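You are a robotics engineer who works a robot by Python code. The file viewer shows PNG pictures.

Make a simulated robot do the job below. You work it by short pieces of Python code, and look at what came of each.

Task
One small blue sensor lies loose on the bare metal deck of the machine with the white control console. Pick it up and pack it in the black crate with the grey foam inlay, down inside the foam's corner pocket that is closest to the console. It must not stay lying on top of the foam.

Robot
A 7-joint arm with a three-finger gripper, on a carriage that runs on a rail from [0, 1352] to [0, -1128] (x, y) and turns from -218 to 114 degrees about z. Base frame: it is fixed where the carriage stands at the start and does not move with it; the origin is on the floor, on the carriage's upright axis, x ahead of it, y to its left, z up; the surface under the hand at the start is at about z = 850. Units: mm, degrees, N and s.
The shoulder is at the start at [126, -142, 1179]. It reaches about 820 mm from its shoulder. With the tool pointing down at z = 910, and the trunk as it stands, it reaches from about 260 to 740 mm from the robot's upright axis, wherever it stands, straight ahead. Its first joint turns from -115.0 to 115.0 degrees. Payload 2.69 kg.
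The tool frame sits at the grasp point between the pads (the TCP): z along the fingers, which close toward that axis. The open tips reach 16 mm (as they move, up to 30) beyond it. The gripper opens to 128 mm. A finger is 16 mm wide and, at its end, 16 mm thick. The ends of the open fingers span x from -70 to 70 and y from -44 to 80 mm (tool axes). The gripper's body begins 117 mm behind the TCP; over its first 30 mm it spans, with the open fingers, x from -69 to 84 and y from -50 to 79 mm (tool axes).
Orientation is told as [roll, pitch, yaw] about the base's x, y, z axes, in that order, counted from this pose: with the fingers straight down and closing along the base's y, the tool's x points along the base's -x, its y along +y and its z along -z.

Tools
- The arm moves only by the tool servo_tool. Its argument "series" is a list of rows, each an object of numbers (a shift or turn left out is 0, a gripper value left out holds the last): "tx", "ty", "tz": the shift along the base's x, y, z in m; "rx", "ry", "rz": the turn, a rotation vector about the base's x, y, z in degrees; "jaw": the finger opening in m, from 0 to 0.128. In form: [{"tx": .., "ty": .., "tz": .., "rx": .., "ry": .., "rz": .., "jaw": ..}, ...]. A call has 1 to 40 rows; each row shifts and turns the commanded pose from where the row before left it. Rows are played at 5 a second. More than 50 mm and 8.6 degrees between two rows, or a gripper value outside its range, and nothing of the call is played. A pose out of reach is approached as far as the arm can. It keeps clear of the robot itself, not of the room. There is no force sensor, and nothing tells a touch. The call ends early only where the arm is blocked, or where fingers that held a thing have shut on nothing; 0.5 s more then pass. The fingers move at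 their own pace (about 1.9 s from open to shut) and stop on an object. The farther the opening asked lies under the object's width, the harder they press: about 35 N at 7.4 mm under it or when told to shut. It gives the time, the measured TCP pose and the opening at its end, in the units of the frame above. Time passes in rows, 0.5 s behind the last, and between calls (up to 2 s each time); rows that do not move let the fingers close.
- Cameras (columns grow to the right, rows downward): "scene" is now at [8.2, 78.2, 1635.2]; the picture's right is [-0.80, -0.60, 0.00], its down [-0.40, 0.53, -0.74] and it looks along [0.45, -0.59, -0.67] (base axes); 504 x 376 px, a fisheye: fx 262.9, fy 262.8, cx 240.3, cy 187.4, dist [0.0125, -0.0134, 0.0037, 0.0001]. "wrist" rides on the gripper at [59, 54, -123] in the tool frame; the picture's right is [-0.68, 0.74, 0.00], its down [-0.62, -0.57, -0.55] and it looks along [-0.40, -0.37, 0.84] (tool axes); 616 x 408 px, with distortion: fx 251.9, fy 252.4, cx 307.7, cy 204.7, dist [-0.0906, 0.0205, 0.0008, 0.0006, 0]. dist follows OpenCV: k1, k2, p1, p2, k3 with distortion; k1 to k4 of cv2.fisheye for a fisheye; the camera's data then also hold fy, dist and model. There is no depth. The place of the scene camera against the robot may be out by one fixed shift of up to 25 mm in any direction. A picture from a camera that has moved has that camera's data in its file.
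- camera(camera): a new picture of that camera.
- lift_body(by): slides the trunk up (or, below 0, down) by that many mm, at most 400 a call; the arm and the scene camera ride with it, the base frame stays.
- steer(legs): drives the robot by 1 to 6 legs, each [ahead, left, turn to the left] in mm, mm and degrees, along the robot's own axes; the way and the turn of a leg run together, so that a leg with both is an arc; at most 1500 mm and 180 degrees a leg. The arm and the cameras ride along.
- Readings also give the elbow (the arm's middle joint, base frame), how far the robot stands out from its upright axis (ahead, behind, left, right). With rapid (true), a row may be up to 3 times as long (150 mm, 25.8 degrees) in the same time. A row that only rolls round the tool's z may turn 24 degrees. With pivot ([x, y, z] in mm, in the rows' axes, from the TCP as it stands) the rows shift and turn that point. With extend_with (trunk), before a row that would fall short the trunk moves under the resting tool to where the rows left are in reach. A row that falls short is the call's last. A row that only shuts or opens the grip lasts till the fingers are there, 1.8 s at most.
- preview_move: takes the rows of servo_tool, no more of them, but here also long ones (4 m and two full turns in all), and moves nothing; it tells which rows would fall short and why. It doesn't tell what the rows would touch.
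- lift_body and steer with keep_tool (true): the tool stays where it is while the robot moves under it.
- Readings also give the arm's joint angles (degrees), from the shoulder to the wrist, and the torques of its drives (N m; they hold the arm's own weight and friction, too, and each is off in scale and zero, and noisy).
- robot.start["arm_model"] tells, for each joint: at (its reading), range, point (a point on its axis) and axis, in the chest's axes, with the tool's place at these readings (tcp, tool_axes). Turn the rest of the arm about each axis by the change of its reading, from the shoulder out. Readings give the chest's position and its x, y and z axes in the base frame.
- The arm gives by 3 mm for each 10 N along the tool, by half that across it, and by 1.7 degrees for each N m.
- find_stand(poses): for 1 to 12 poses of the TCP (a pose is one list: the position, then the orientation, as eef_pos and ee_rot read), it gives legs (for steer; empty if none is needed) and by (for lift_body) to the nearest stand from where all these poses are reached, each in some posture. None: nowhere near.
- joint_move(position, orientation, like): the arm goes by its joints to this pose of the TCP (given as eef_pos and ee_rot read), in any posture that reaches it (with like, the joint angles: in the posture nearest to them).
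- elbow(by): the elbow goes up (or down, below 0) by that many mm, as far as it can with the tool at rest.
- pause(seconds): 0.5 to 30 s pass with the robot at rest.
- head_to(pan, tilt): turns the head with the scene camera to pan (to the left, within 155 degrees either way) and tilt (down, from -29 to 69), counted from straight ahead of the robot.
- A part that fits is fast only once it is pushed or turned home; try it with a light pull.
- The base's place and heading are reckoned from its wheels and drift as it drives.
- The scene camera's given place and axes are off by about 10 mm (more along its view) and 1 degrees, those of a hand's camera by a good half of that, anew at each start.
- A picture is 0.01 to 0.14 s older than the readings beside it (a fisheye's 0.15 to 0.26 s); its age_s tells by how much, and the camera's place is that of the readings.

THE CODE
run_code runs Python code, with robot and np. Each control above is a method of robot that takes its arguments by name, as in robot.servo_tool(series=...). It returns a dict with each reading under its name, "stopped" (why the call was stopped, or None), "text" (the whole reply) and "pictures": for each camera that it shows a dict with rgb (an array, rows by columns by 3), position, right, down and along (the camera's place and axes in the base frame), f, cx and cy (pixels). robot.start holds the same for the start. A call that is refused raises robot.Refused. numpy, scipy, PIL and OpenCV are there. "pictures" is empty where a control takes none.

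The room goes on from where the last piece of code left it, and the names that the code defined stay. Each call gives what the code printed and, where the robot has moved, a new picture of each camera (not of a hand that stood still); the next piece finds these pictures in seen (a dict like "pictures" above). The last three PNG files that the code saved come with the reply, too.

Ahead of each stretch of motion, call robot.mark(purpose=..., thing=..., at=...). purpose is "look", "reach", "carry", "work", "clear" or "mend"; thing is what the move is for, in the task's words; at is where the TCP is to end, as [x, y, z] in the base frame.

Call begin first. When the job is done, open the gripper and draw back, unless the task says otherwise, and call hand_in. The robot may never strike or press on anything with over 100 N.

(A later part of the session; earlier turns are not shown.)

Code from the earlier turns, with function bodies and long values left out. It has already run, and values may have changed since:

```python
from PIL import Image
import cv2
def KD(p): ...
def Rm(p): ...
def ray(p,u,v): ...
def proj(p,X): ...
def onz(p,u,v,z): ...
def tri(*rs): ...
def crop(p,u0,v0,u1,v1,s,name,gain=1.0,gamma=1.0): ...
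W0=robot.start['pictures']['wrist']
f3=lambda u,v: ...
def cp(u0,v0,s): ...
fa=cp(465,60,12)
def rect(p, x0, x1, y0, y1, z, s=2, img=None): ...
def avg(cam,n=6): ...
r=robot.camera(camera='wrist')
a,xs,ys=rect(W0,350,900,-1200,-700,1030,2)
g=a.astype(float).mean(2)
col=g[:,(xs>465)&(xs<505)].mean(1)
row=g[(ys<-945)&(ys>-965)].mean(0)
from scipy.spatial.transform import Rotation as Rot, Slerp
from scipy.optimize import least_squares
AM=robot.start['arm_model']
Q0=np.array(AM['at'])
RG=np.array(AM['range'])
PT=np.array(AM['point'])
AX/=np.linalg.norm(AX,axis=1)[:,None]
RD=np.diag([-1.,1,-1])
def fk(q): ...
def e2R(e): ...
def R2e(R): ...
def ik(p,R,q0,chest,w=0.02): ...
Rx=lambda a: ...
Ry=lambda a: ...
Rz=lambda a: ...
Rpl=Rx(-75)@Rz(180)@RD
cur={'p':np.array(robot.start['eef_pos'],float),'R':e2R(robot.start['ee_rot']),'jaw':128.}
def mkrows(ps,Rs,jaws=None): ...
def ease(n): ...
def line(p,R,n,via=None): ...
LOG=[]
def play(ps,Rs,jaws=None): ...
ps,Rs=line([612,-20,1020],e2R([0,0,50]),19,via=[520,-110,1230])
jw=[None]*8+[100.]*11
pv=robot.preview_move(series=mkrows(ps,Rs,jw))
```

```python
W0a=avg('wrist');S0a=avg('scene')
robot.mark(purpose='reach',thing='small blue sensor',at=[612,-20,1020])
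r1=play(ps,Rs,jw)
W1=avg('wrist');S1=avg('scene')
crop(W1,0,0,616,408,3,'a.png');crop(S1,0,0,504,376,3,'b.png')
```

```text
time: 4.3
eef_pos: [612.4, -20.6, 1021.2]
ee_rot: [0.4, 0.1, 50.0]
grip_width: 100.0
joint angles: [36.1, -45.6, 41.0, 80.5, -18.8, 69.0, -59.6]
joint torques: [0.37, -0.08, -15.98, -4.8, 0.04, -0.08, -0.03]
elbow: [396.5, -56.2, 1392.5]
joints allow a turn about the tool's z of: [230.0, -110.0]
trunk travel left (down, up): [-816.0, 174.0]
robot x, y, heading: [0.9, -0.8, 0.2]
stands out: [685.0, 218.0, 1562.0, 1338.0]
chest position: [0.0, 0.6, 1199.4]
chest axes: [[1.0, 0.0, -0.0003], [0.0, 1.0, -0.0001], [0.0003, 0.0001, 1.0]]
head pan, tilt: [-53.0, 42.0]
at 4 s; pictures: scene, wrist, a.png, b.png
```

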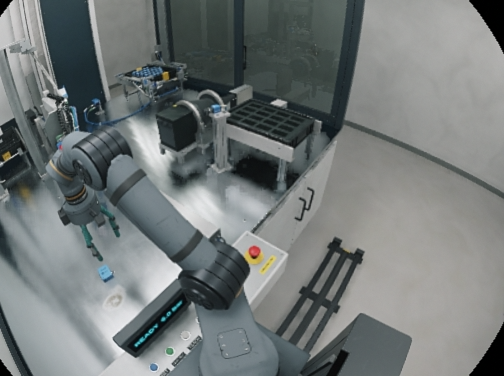

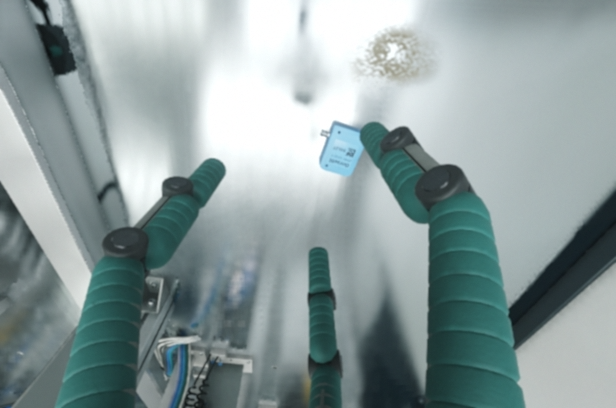

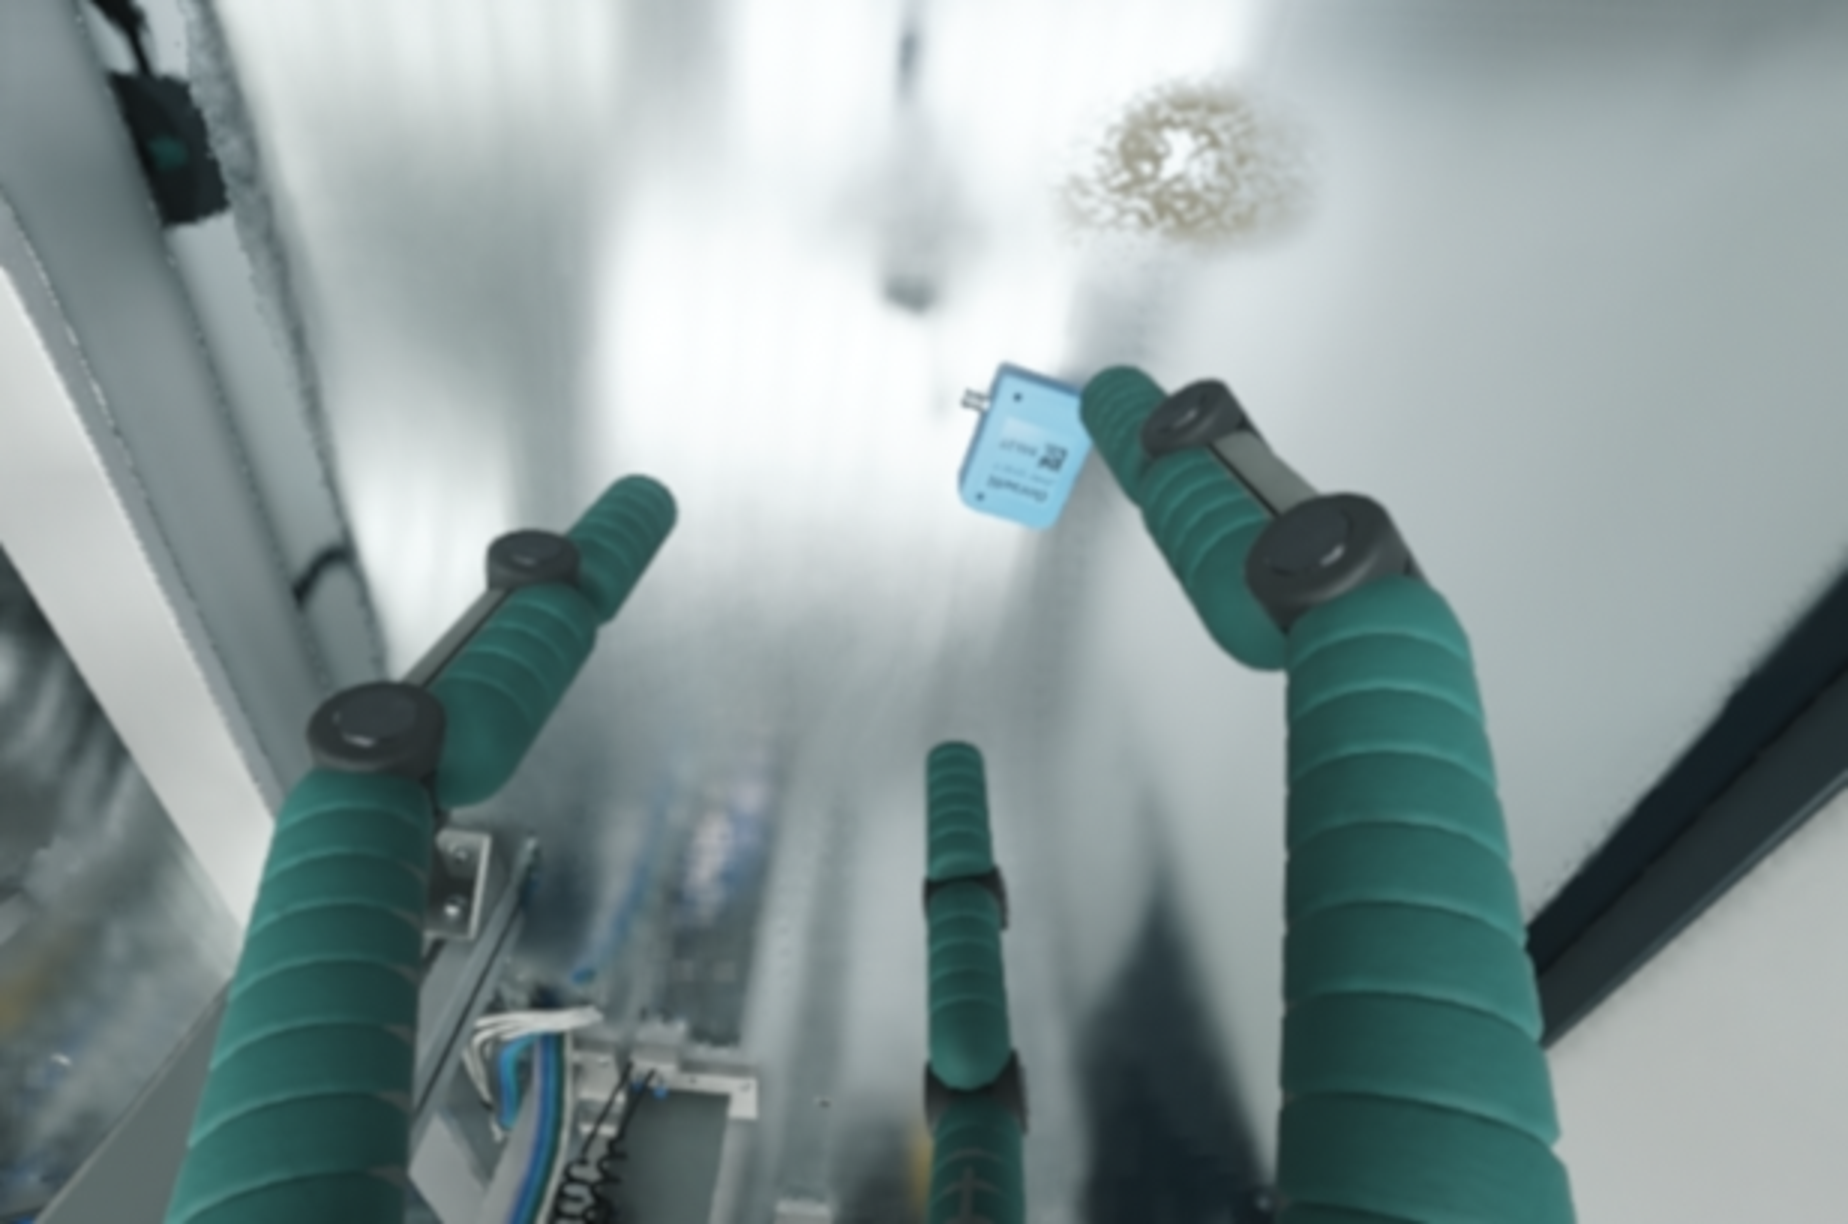

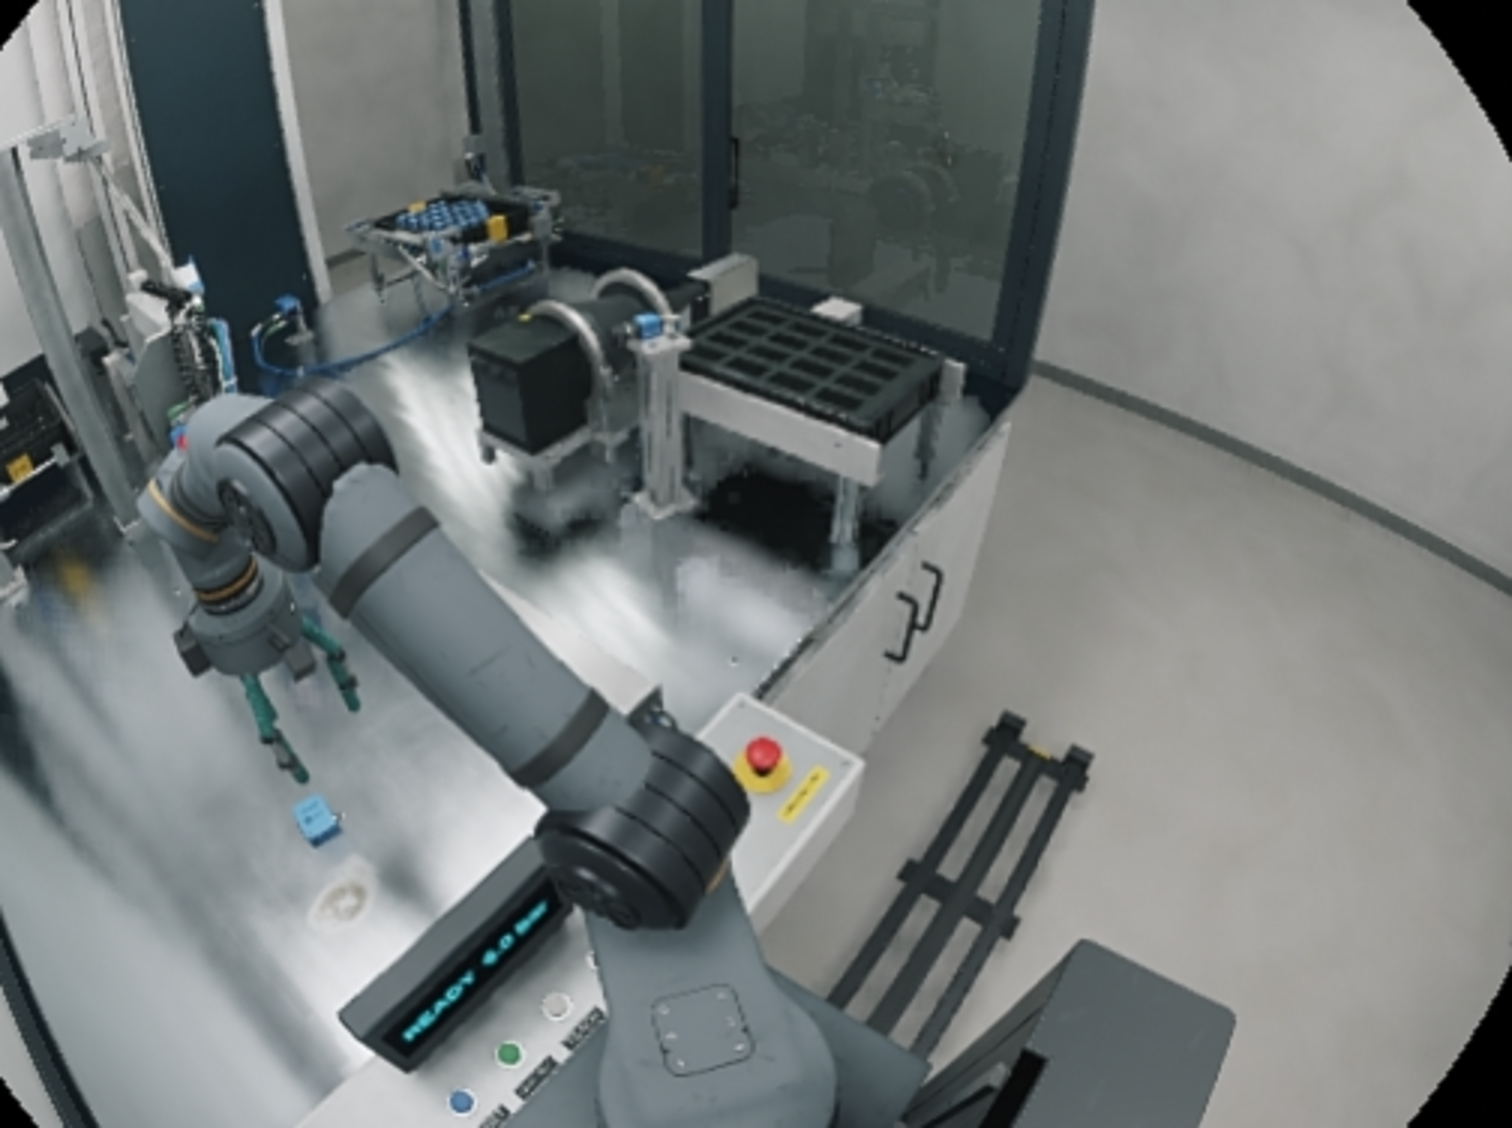

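```python
crop(W1,310,110,380,185,12,'a.png');crop(W0a,465,60,535,125,12,'b.png');crop(S1,205,80,335,195,8,'c.png',1.3,0.6)
print({k:v for k,v in W1.items() if k not in('rgb','f32')})
print('stain',tri(ray(W1,*f3(1178,152)),ray(W0,*f3(1485,118))))
print('hole1',tri(ray(W1,*f3(1018,397)),ray(W0,*fa(365,337))))
print('hole2',tri(ray(W1,*f3(980,496)),ray(W0,*fa(408,535))))
print('qr',tri(ray(W1,*f3(1052,458)),ray(W0,*fa(497,366))))
```

```text
{'position': array([ 533.2,  -31.7, 1146.1]), 'right': array([-0.1,  1. ,  0. ]), 'down': array([0.8, 0.1, 0.5]), 'along': array([ 0.5,  0.1, -0.8]), 'f': 251.9, 'cx': 307.7, 'cy': 204.7, 'fy': 252.4, 'dist': array([-0.1,  0. ,  0. ,  0. ,  0. ]), 'model': 'radial', 'age_s': 0.106}
stain (array([523. ,  60.6, 843.8]), [2.5, 2.5])
hole1 (array([614.9,  18.8, 853.3]), [2.1, 2.1])
hole2 (array([657. ,  10.9, 854.9]), [2.7, 2.7])
qr (array([638.2,  37.8, 852.5]), [2.2, 2.2])
at 4 s; pictures: a.png, b.png, c.png
```

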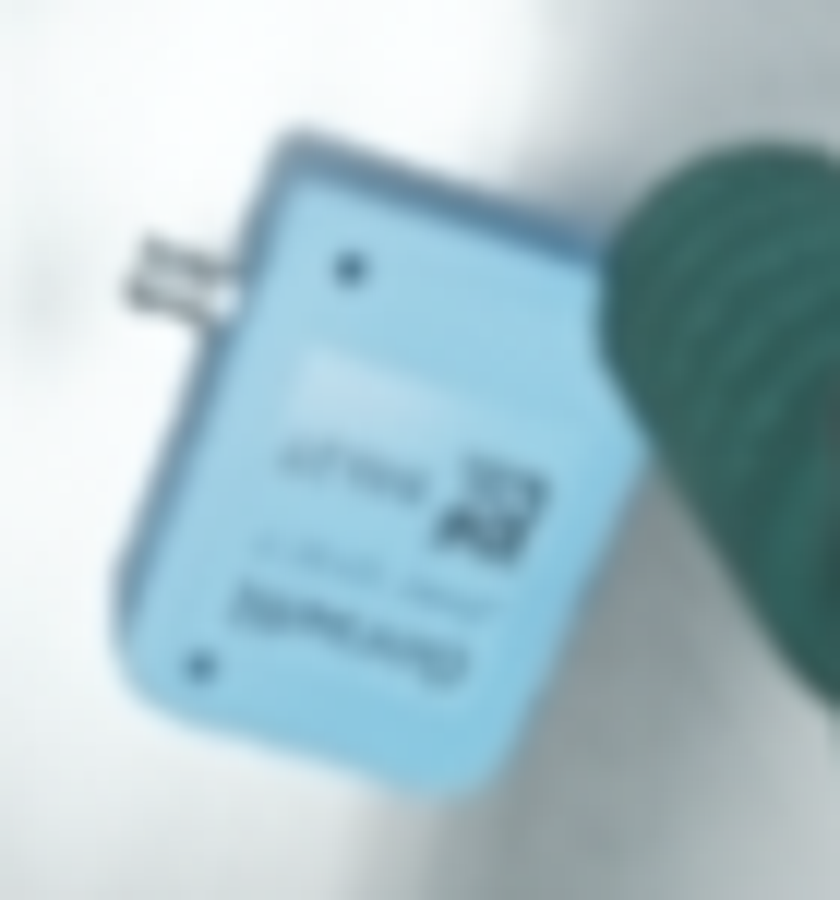

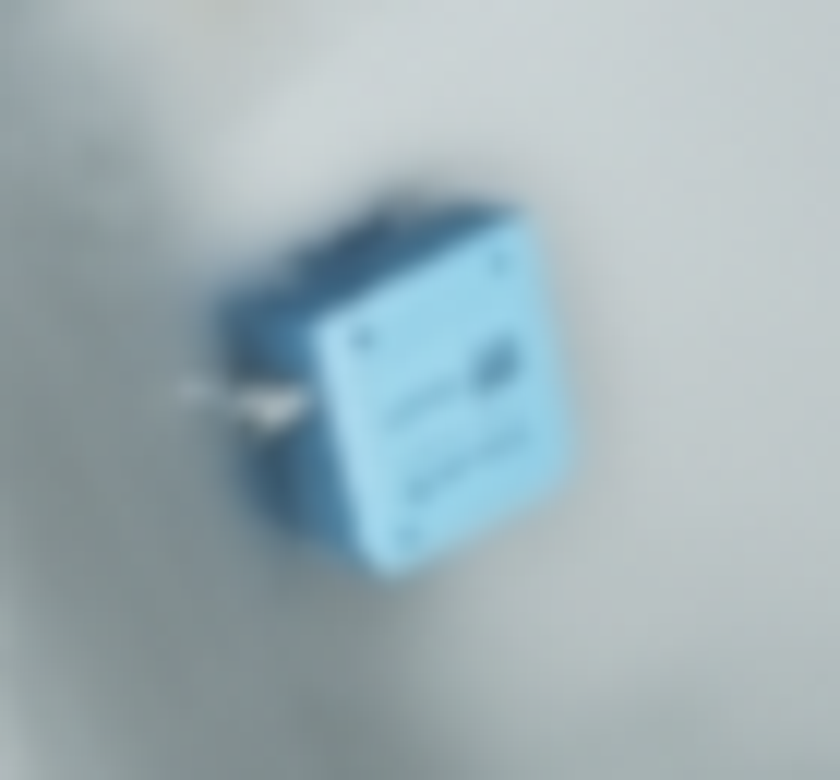

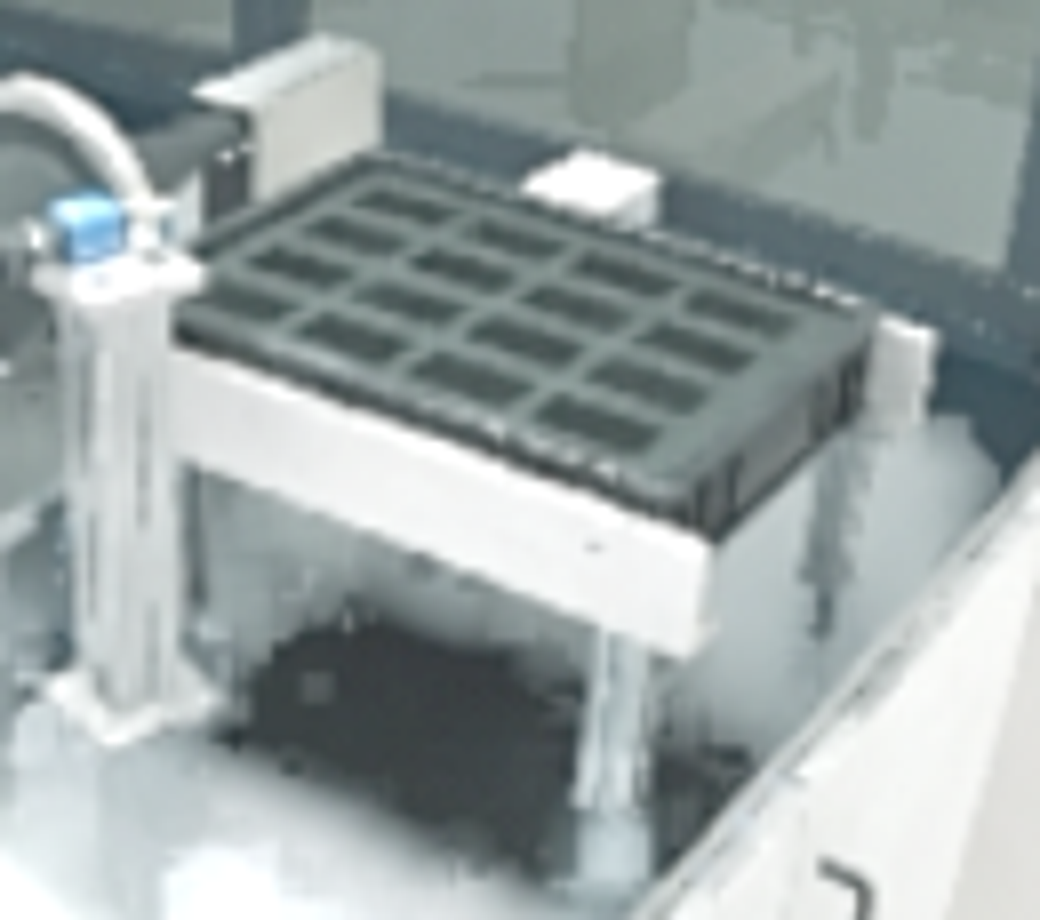

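```python
def toolcam(p,r):
    R=e2R(r['ee_rot']);t=np.array(r['eef_pos'],float)
    q=dict(p);q['position']=R.T@(p['position']-t)
    for k in('right','down','along'):q[k]=R.T@p[k]
    return q
np.set_printoptions(precision=3)
T0=toolcam(W0a,robot.start);T1=toolcam(W1,r1)
for T in(T0,T1):print(T['position'],T['right'],T['down'],T['along'])
np.set_printoptions(precision=1)
FA={'A':90,'B':210,'C':330}
def fpos(n,jaw,z): a=np.radians(FA[n]);r=jaw/2+8;return np.array([r*np.cos(a),r*np.sin(a),z])
def drawf(T,jaw,zt,name,s=5,box=(140,90,450,330)):
    im=cv2.resize(T['rgb'][box[1]:box[3],box[0]:box[2]],None,fx=s,fy=s,interpolation=cv2.INTER_CUBIC)
    for n in FA:
        for z in(zt-8,zt-28):
            c=fpos(n,jaw,z);d=c-T['position'];d/=np.linalg.norm(d);a=np.cross(d,[0,0,1]);a/=np.linalg.norm(a);b=np.cross(d,a)
            th=np.linspace(0,2*np.pi,40)[:,None];uv=(proj(T,c+8*(a*np.cos(th)+b*np.sin(th)))-box[:2]+.5)*s-.5
            cv2.polylines(im,[uv.round().astype(np.int32)],True,(255,0,0),1)
    Image.fromarray(im).save(name)
drawf(T0,128,16,'a.png');drawf(T1,100,21,'b.png')
a,xs,ys=rect(W1,585,685,-20,80,853,8);b,_,_=rect(W0a,585,685,-20,80,853,8)
Image.fromarray(np.hstack([a,b])).save('c.png')
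```

```text
[  60.375   53.094 -125.106] [-0.676  0.737  0.   ] [-0.616 -0.565 -0.548] [-0.404 -0.371  0.836]
[  59.63    54.406 -124.419] [-0.675  0.737  0.001] [-0.616 -0.563 -0.551] [-0.406 -0.373  0.834]
at 4 s; pictures: a.png, b.png, c.png
```

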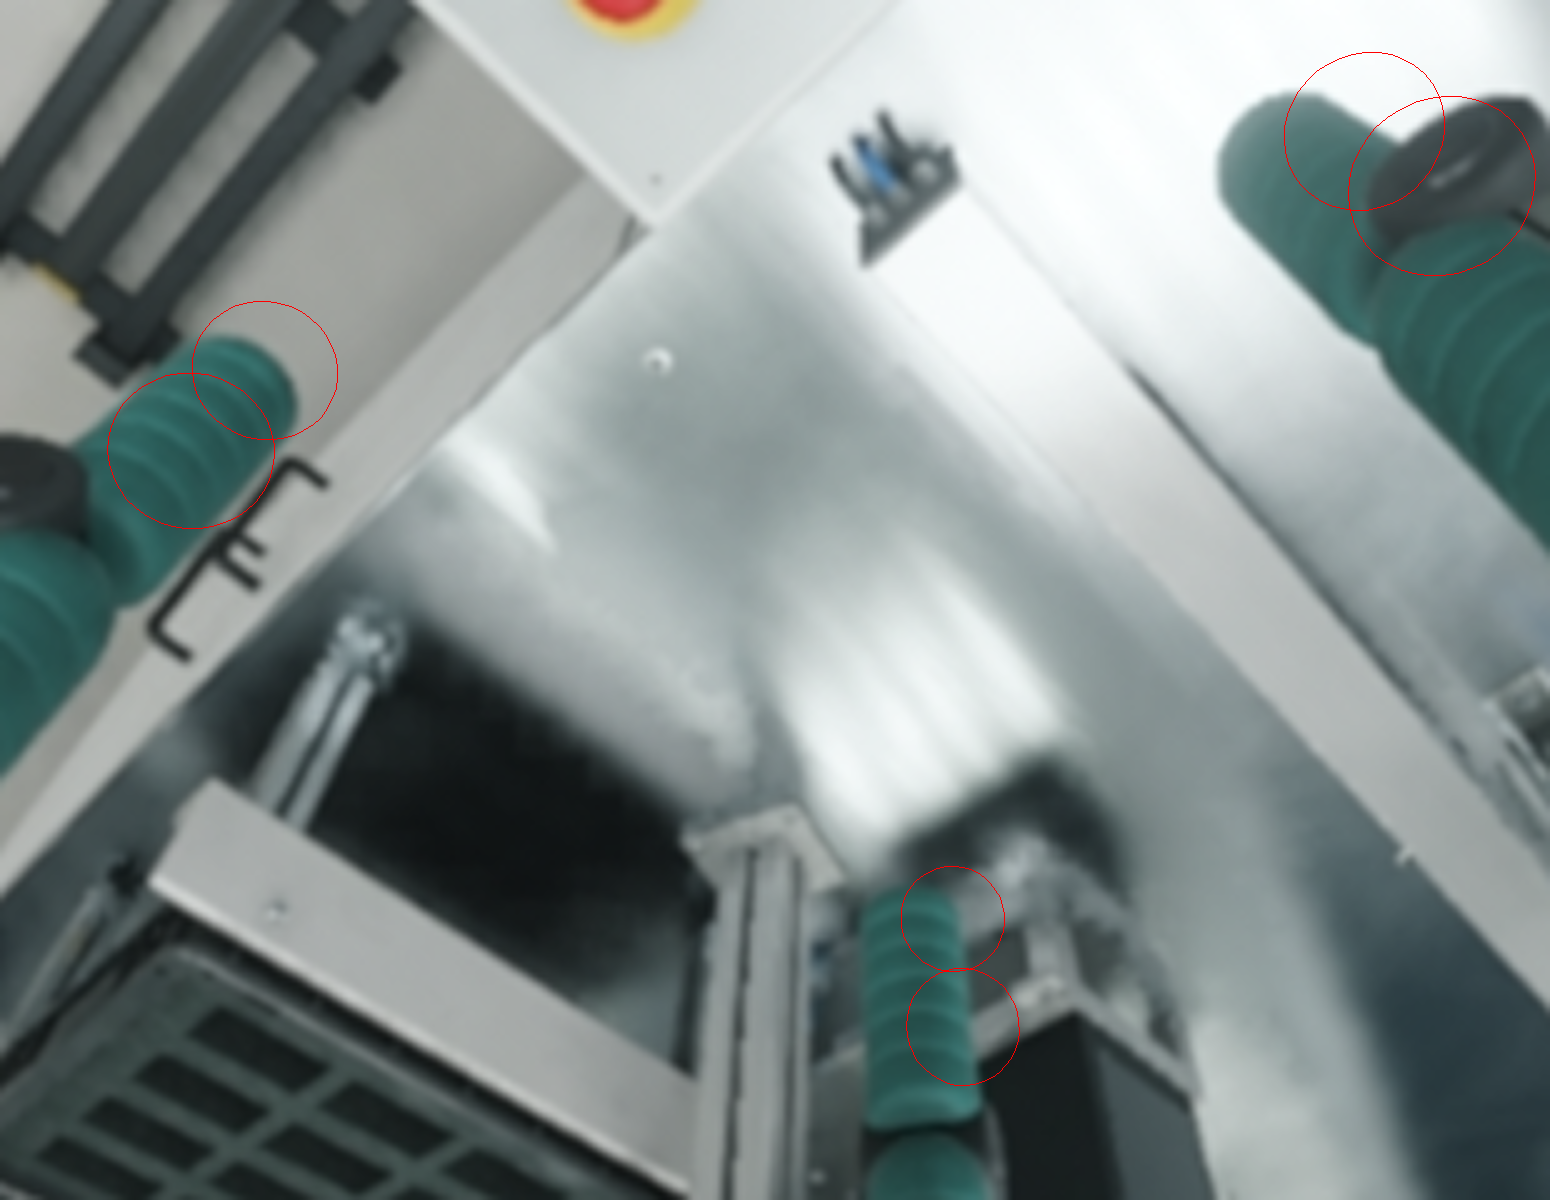

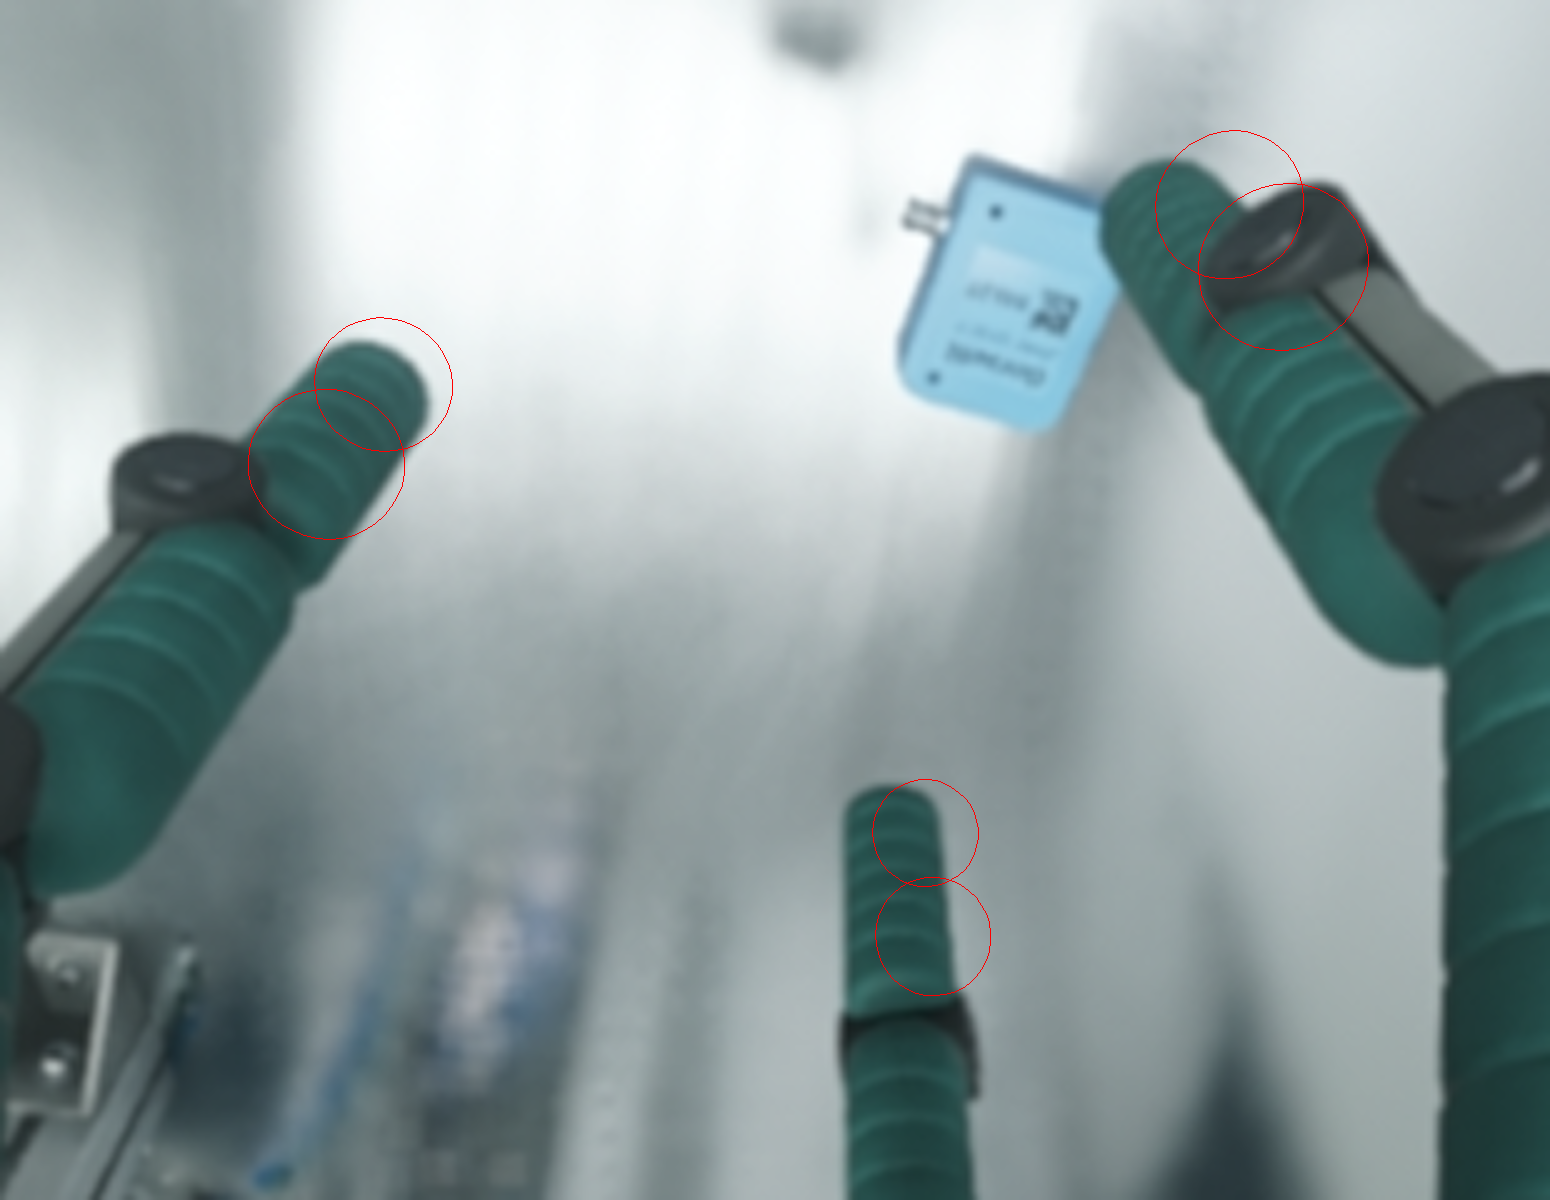

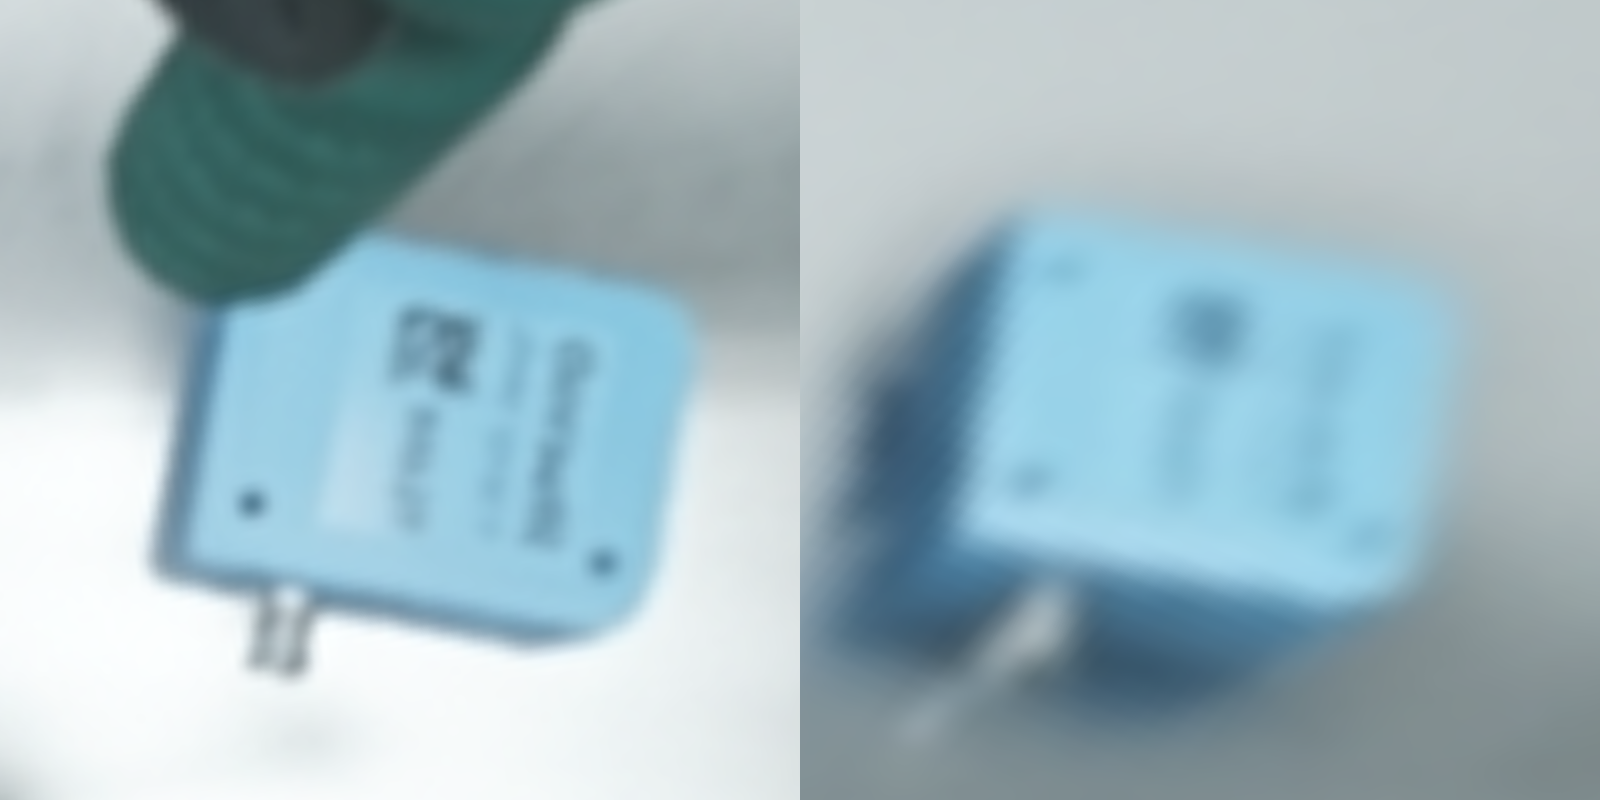

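```python
from scipy.ndimage import map_coordinates
def contour(T,box,s=4):
    f=cv2.resize(T['f32'][box[1]:box[3],box[0]:box[2]],None,fx=s,fy=s,interpolation=cv2.INTER_CUBIC)
    m=((f[...,1]-f[...,0])/(f[...,1]+10)>0.2)&(f[...,2]<f[...,1]+5)&(f[...,1]<170)
    cs,_=cv2.findContours(m.astype(np.uint8),cv2.RETR_EXTERNAL,cv2.CHAIN_APPROX_NONE);c=max(cs,key=len)[:,0]
    c=c[(c[:,0]>0)&(c[:,1]>0)&(c[:,0]<m.shape[1]-1)&(c[:,1]<m.shape[0]-1)]
    return (c+.5)/s-.5+box[:2]
f5=cp(140,90,5)
def sel(T,poly):
    P=np.array([f5(*q) for q in poly],np.float32);b=[int(P[:,0].min())-4,int(P[:,1].min())-4,int(P[:,0].max())+4,int(P[:,1].max())+4]
    c=contour(T,b);return np.array([q for q in c if cv2.pointPolygonTest(P,(float(q[0]),float(q[1])),False)>0])[::5]
CT=[(0,'C',sel(W0a,[(90,400),(200,290),(350,380),(200,570)])),(0,'A',sel(W0a,[(1390,110),(1290,50),(1170,170),(1310,340)])),(0,'B',sel(W0a,[(840,1060),(840,860),(1000,860),(1000,1060)])),
    (1,'C',sel(W1,[(240,400),(340,300),(470,380),(350,570)])),(1,'A',sel(W1,[(1250,180),(1160,120),(1060,220),(1170,380)])),(1,'B',sel(W1,[(820,980),(820,760),(980,760),(980,980)]))]
CP0=np.array([59.,54,-123]);CR0=Rot.from_matrix([Rm(T0),Rm(T1)]).mean().as_matrix()
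def camT(x):
    q=dict(T0);R=Rot.from_rotvec(np.radians(x[3:6])).as_matrix()@CR0;q['position']=CP0+x[:3];q['right'],q['down'],q['along']=R.T;return q
def nrm(p,uv):
    K,D=KD(p);n=cv2.undistortPointsIter(np.array(uv,float).reshape(-1,1,2),K,D,None,None,(3,100,1e-9))[:,0]
    n=np.c_[n,np.ones(len(n))];return n/np.linalg.norm(n,axis=1)[:,None]
def sil(T,n,uv,jaw,zt,rho,fil,tilt):
    d=nrm(T,uv)@Rm(T).T;a=np.radians(FA[n]);er=np.array([np.cos(a),np.sin(a),0]);t=np.radians(tilt)
    ez=np.array([0,0,1])*np.cos(t)-er*np.sin(t);c=fpos(n,jaw,zt)
    P=T['position']+d[:,None]*np.arange(90,260,.5)[None,:,None]-c
    z=P@ez;r=np.linalg.norm(P-z[...,None]*ez,axis=2);qa=r-(rho-fil);qb=z+fil
    return (np.hypot(np.maximum(qa,0),np.maximum(qb,0))+np.minimum(np.maximum(qa,qb),0)-fil).min(1)
def res(x):
    T=camT(x);o=[sil(T,n,uv,[128.1,100][i],[16,x[6]][i],x[7],x[8],x[9+i])/0.8 for i,n,uv in CT]
    return np.r_[np.concatenate(o),x[:3]/5,x[3:6]/0.6]
s=least_squares(res,[0,3,0,0,0,0,22,8,5,0,0],loss='soft_l1');np.set_printoptions(precision=2);print(s.x,np.std(s.fun)*.8,np.sqrt(np.diag(np.linalg.inv(s.jac.T@s.jac))))
XC=s.x
ims=[]
for i,W in enumerate((W0a,W1)):
    im=cv2.resize(W['rgb'][90:330,140:450],None,fx=3,fy=3,interpolation=cv2.INTER_CUBIC)
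    for j,n,uv in CT:
        if j==i:
            e=sil(camT(XC),n,uv,[128.1,100][i],[16,XC[6]][i],XC[7],XC[8],XC[9+i]);print(i,n,e[::4])
            for q in uv: cv2.circle(im,tuple(((q-[140,90]+.5)*3).astype(int).tolist()),1,(255,0,0),-1)
    ims.append(im)
Image.fromarray(np.hstack(ims)).save('a.png')
```

```text
[ 3.39  8.68  2.12  0.83 -1.05 -0.19 23.47  7.62  3.95  2.05  1.54] 1.1439479529862238 [0.78 1.08 2.13 0.42 0.28 0.13 0.39 0.08 2.33 0.82 0.62]
0 C [ 0.17  0.18  0.97  0.43  0.05 -0.02  0.1   0.04  0.14  0.16  0.12  0.15
  0.15  0.21  0.14  0.06]
0 A [-1.05 -1.41 -1.19 -1.   -0.67 -0.41 -0.42 -0.32 -0.31 -0.33 -0.74 -1.06]
0 B [ 0.5  -0.25  0.3   1.56  0.85  1.13  1.58  1.28 -0.1   0.81  0.64  1.57
  1.59  1.81  0.66  0.38  0.99]
1 C [-0.19 -0.48 -0.32  0.01 -0.04 -0.35 -0.33 -0.43 -0.47 -0.43 -0.1  -0.08
 -0.07 -0.14]
1 A [ 0.74  1.06  1.4   0.51  0.14 -0.11  0.19  0.38  0.23  0.2  -7.45 -5.
 -0.41 -0.13  0.38]
1 B [-0.25 -0.12 -0.18 -0.22 -0.37 -0.32 -0.46 -0.23 -0.36 -0.03  0.11 -0.1
 -0.14 -0.18 -0.02 -0.11 -0.25 -0.34]
at 4 s; pictures: a.png
```

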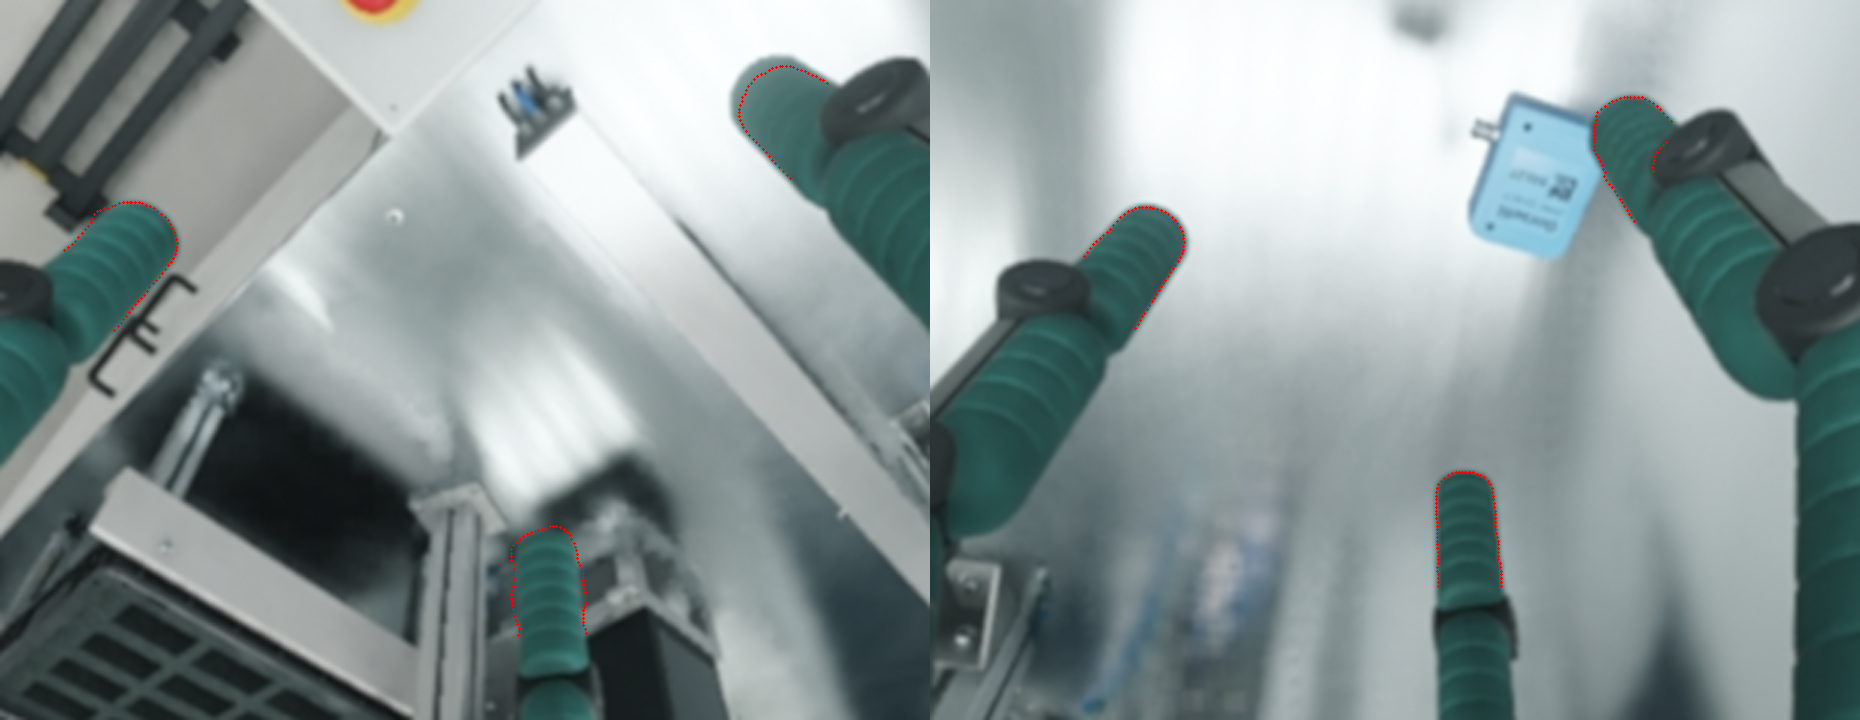

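```python
def refine(W,uv,fn,rng=3.0):
    out=[];e0=fn(uv);gx=(fn(uv+[.2,0])-e0)/.2;gy=(fn(uv+[0,.2])-e0)/.2
    lin=(W['f32']/255.)**1.6
    for q,e,a,b in zip(uv,e0,gx,gy):
        if abs(e)>2.5: continue
        g=np.hypot(a,b);n=np.array([a,b])/g;q=q-n*e/g;t=np.arange(-rng,rng+.01,.1);P=q+t[:,None]*n
        pr=np.stack([map_coordinates(lin[...,c],[P[:,1],P[:,0]],order=3) for c in range(3)],1)
        gr=np.linalg.norm(np.gradient(pr,axis=0),axis=1);k=gr.argmax()
        if 2<k<len(t)-3 and gr[k]>0.008: out.append(P[k])
    return np.array(out)
CT2=[(i,n,refine((W0a,W1)[i],uv[::2],lambda u:sil(camT(XC),n,u,[128.1,100][i],[16,XC[6]][i],XC[7],XC[8],XC[9+i]))) for i,n,uv in CT]
CT2=[c for c in CT2 if len(c[2])>3];print([(i,n,len(u)) for i,n,u in CT2])
def toolpose(W):
    R=Rot.from_matrix(Rm(W)@CR0.T).as_matrix();return W['position']-R@CP0,R
def cal(W,x=None):
    T=camT(XC if x is None else x);t,R=toolpose(W);q=dict(W);q['position']=t+R@T['position']
    for k in('right','down','along'):q[k]=R@T[k]
    return q
g1=cp(310,110,12)
FE=[[(W1,g1(349,269)),(W0a,fa(365,337))],[(W1,g1(201,667)),(W0a,fa(408,535))],[(W1,g1(490,518)),(W0a,fa(497,367))]]
def wres(x):
    o=[]
    for f in FE:
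        cs=[cal(W,x) for W,_ in f];X,_=tri(*[ray(c,*uv) for c,(_,uv) in zip(cs,f)])
        o+=[(proj(c,X)[0]-uv)/0.8 for c,(_,uv) in zip(cs,f)]
    return np.concatenate(o)
def res(x):
    T=camT(x);o=[sil(T,n,uv,[128.1,100][i],[16,x[6]][i],x[7],x[8],x[9+i])/0.8 for i,n,uv in CT2]
    return np.r_[np.concatenate(o),x[:3]/5,x[3:6]/0.6,wres(x)]
s=least_squares(res,XC,loss='soft_l1',diff_step=1e-3);XC=s.x;print(s.x,np.std(s.fun)*.8,np.sqrt(np.diag(np.linalg.inv(s.jac.T@s.jac))))
for i,n,uv in CT2: print(i,n,sil(camT(XC),n,uv,[128.1,100][i],[16,XC[6]][i],XC[7],XC[8],XC[9+i])[::2])
for f in FE: print(tri(*[ray(cal(W),*uv) for W,uv in f]))
print(toolpose(W1)[0],R2e(toolpose(W1)[1]),toolpose(W0a)[0],R2e(toolpose(W0a)[1]))
for z in (828,):
    a,xs,ys=rect(cal(W1),470,690,-20,130,z,4);b,_,_=rect(cal(W0a),470,690,-20,130,z,4)
Image.fromarray(np.hstack([a,b])).save('c.png')
```

```text
[(0, 'C', 25), (0, 'A', 24), (0, 'B', 11), (1, 'C', 28), (1, 'A', 25), (1, 'B', 35)]
[ 1.37  7.09  1.13 -0.03 -0.35  0.09 23.99  7.87  2.09  0.92  1.3 ] 0.2510456356132311 [0.77 0.82 2.3  0.29 0.25 0.14 0.6  0.1  2.89 1.01 0.74]
0 C [ 0.06  0.7   0.33  0.13  0.42  0.64  1.   -0.03  0.08  0.06  0.04  0.12
  0.04]
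0 A [-0.16 -0.01 -0.1  -0.04 -0.12 -0.05 -0.11 -0.24 -0.27  0.04 -0.05 -0.07]
0 B [-0.16 -0.31  0.32  0.27  0.23 -0.11]
1 C [-0.04 -0.17 -0.03  0.03  0.03 -0.16 -0.13 -0.1  -0.13 -0.14  0.    0.06
  0.03  0.08]
1 A [-0.05  0.12  0.12  0.15  0.13  0.05  0.25  0.13  0.12  0.07 -0.04 -0.01
 -0.05]
1 B [-0.1  -0.02 -0.21  0.01 -0.13 -0.12 -0.11 -0.03 -0.02 -0.12 -0.02 -0.14
 -0.19 -0.16 -0.21 -0.17 -0.04 -0.19]
(array([605.01,  18.29, 873.79]), [0.2, 0.2])
(array([646.07,  11.43, 873.32]), [0.0, 0.0])
(array([626.74,  36.06, 874.4 ]), [0.1, 0.1])
[ 611.89  -20.81 1022.75] [ 0.32  0.04 50.02] [ 326.78 -301.06 1330.87] [ 0.08 -0.04 -0.12]
at 4 s; pictures: c.png
```

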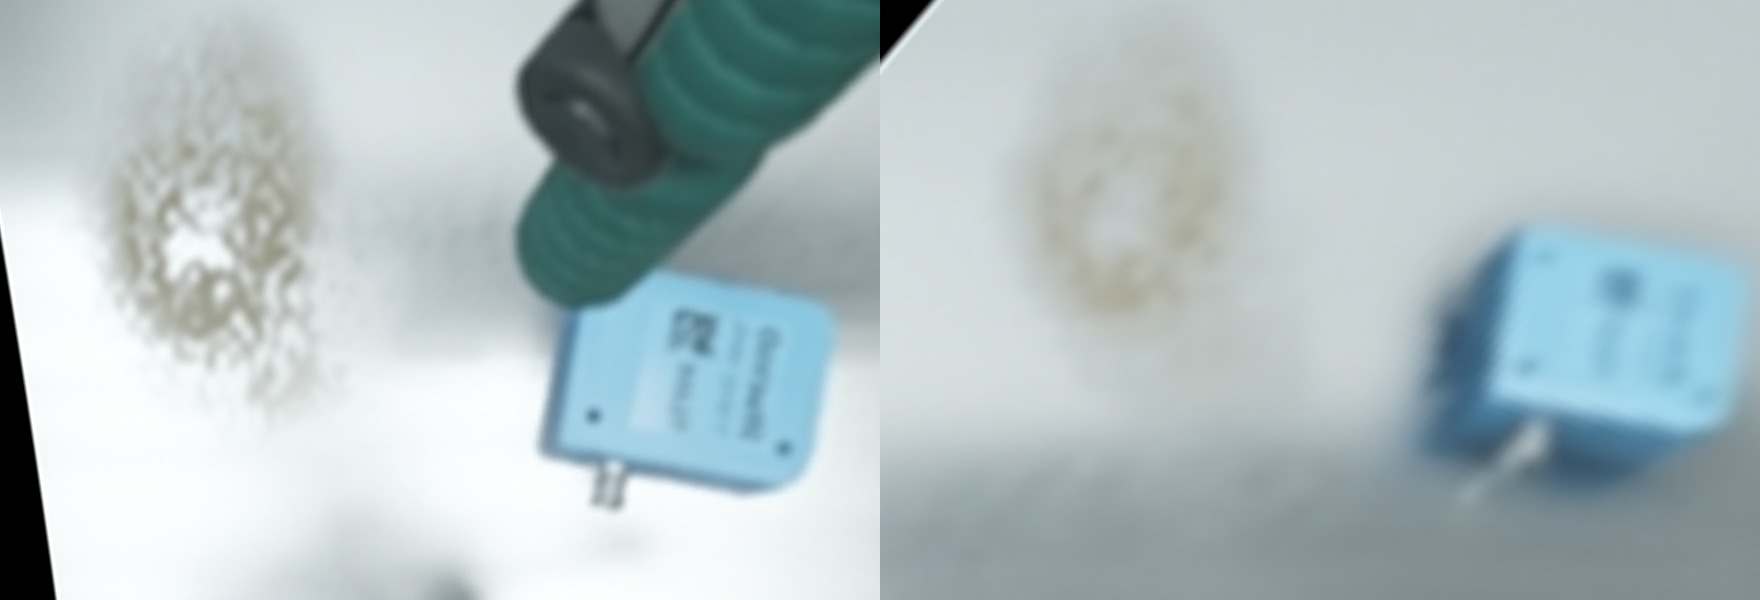

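```python
from scipy.ndimage import gaussian_filter as gf
for z in range(835,875,4):
    A=[]
    for W in(W1,W0a):
        a,_,_=rect(cal(W),480,570,15,115,z,2,W['f32']);y=(a[...,0]-a[...,2])/a.mean(2);A.append(gf(y,4)-gf(y,16))
    print(z,round(np.corrcoef(A[0].ravel(),A[1].ravel())[0,1],3),end='; ')
a,xs,ys=rect(cal(W1),580,680,-20,80,873,8);b,_,_=rect(cal(W0a),580,680,-20,80,873,8)
def box2(c,L,Wd,ang):
    R=Rz(ang)[:2,:2];return np.array([[-L,-Wd],[L,-Wd],[L,Wd],[-L,Wd]])/2@R.T+c
B=box2([627,28],54.5,39.5,-10)
for im in(a,b): cv2.polylines(im,[(np.c_[B[:,0]-580,80-B[:,1]]*8).round().astype(np.int32)],True,(255,0,0),1)
Image.fromarray(np.hstack([a,b])).save('c.png')
```

```text
835 0.356; 839 0.569; 843 0.761; code12:6: RuntimeWarning: invalid value encountered in divide
  a,_,_=rect(cal(W),480,570,15,115,z,2,W['f32']);y=(a[...,0]-a[...,2])/a.mean(2);A.append(gf(y,4)-gf(y,16))
847 nan; 851 nan; 855 nan; 859 nan; 863 nan; 867 nan; 871 nan;
at 4 s; pictures: c.png
```

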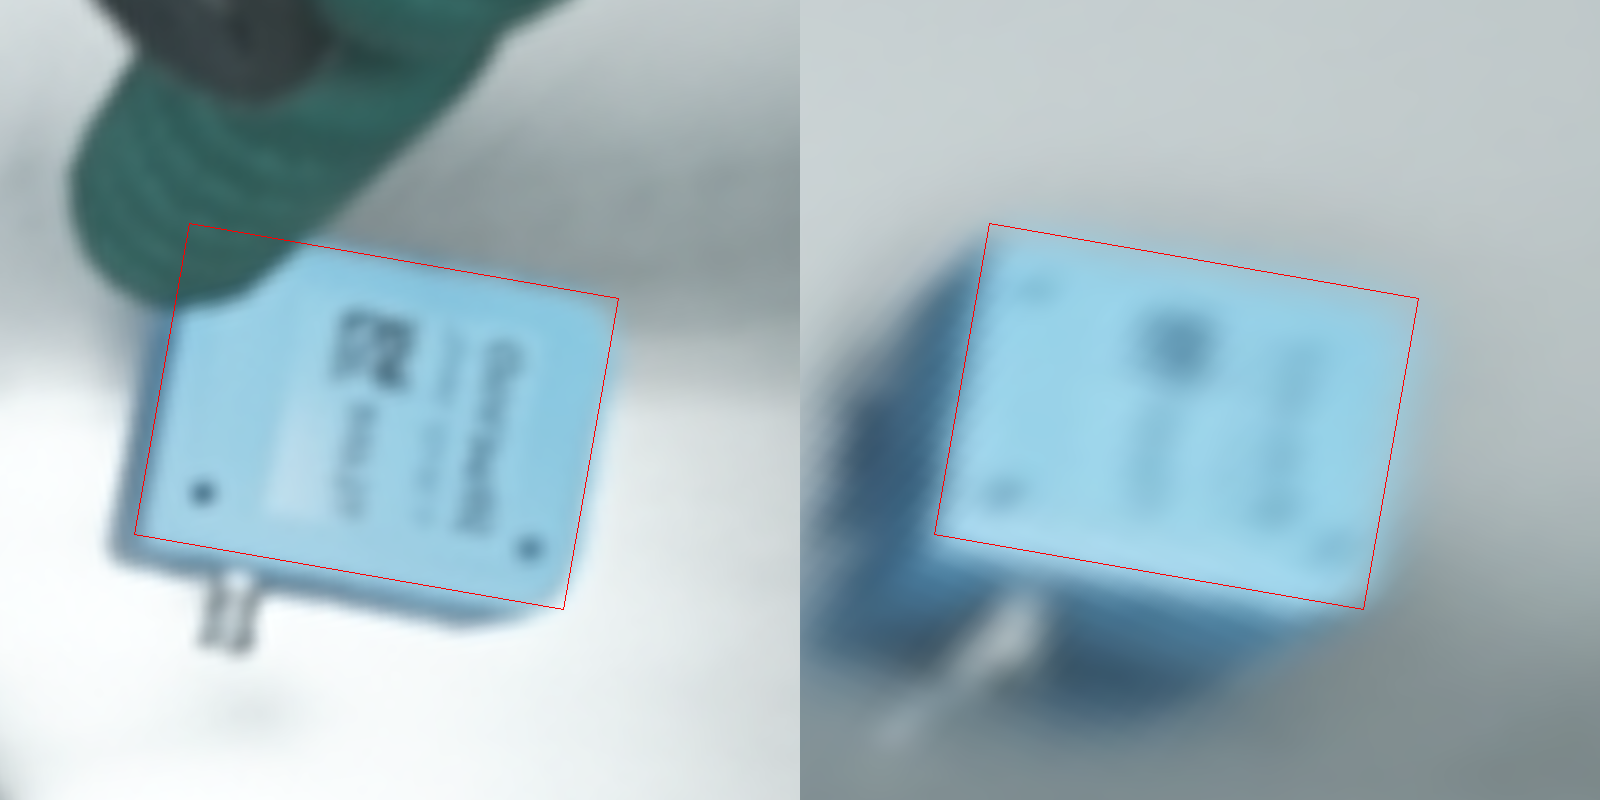

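```python
robot.mark(purpose='reach',thing='small blue sensor',at=[622.6,0.4,882])
ps,Rs=line([622.6,0.4,882],e2R([0,0,50]),11,via=[622.6,0.4,950])
r2=play(ps,Rs)
W2=avg('wrist');print(toolpose(W2)[0],R2e(toolpose(W2)[1]))
crop(W2,160,90,450,330,5,'a.png')
a,xs,ys=rect(cal(W2),580,680,-20,80,873,8)
B=box2([627.5,27.3],55.5,41,-10)
cv2.polylines(a,[(np.c_[B[:,0]-580,80-B[:,1]]*8).round().astype(np.int32)],True,(255,0,0),1);Image.fromarray(a).save('b.png')
```

```text
time: 7.0
eef_pos: [622.7, 0.9, 884.0]
ee_rot: [0.3, 0.0, 50.0]
grip_width: 100.0
joint angles: [35.2, -46.9, 59.1, 79.8, -12.3, 48.0, -51.0]
joint torques: [-0.15, 0.22, -16.65, -4.4, 0.04, -0.09, -0.07]
elbow: [446.3, -38.8, 1316.8]
joints allow a turn about the tool's z of: [220.0, -120.0]
trunk travel left (down, up): [-816.0, 174.0]
robot x, y, heading: [0.9, -0.8, 0.2]
stands out: [696.0, 218.0, 1562.0, 1338.0]
chest position: [-0.4, 0.5, 1199.4]
chest axes: [[1.0, 0.0, 0.0001], [0.0, 1.0, 0.0], [-0.0001, 0.0, 1.0]]
head pan, tilt: [-53.0, 42.0]
[622.43  -0.85 884.82] [ 0.25  0.04 49.98]
at 7 s; pictures: scene, wrist, a.png, b.png
```

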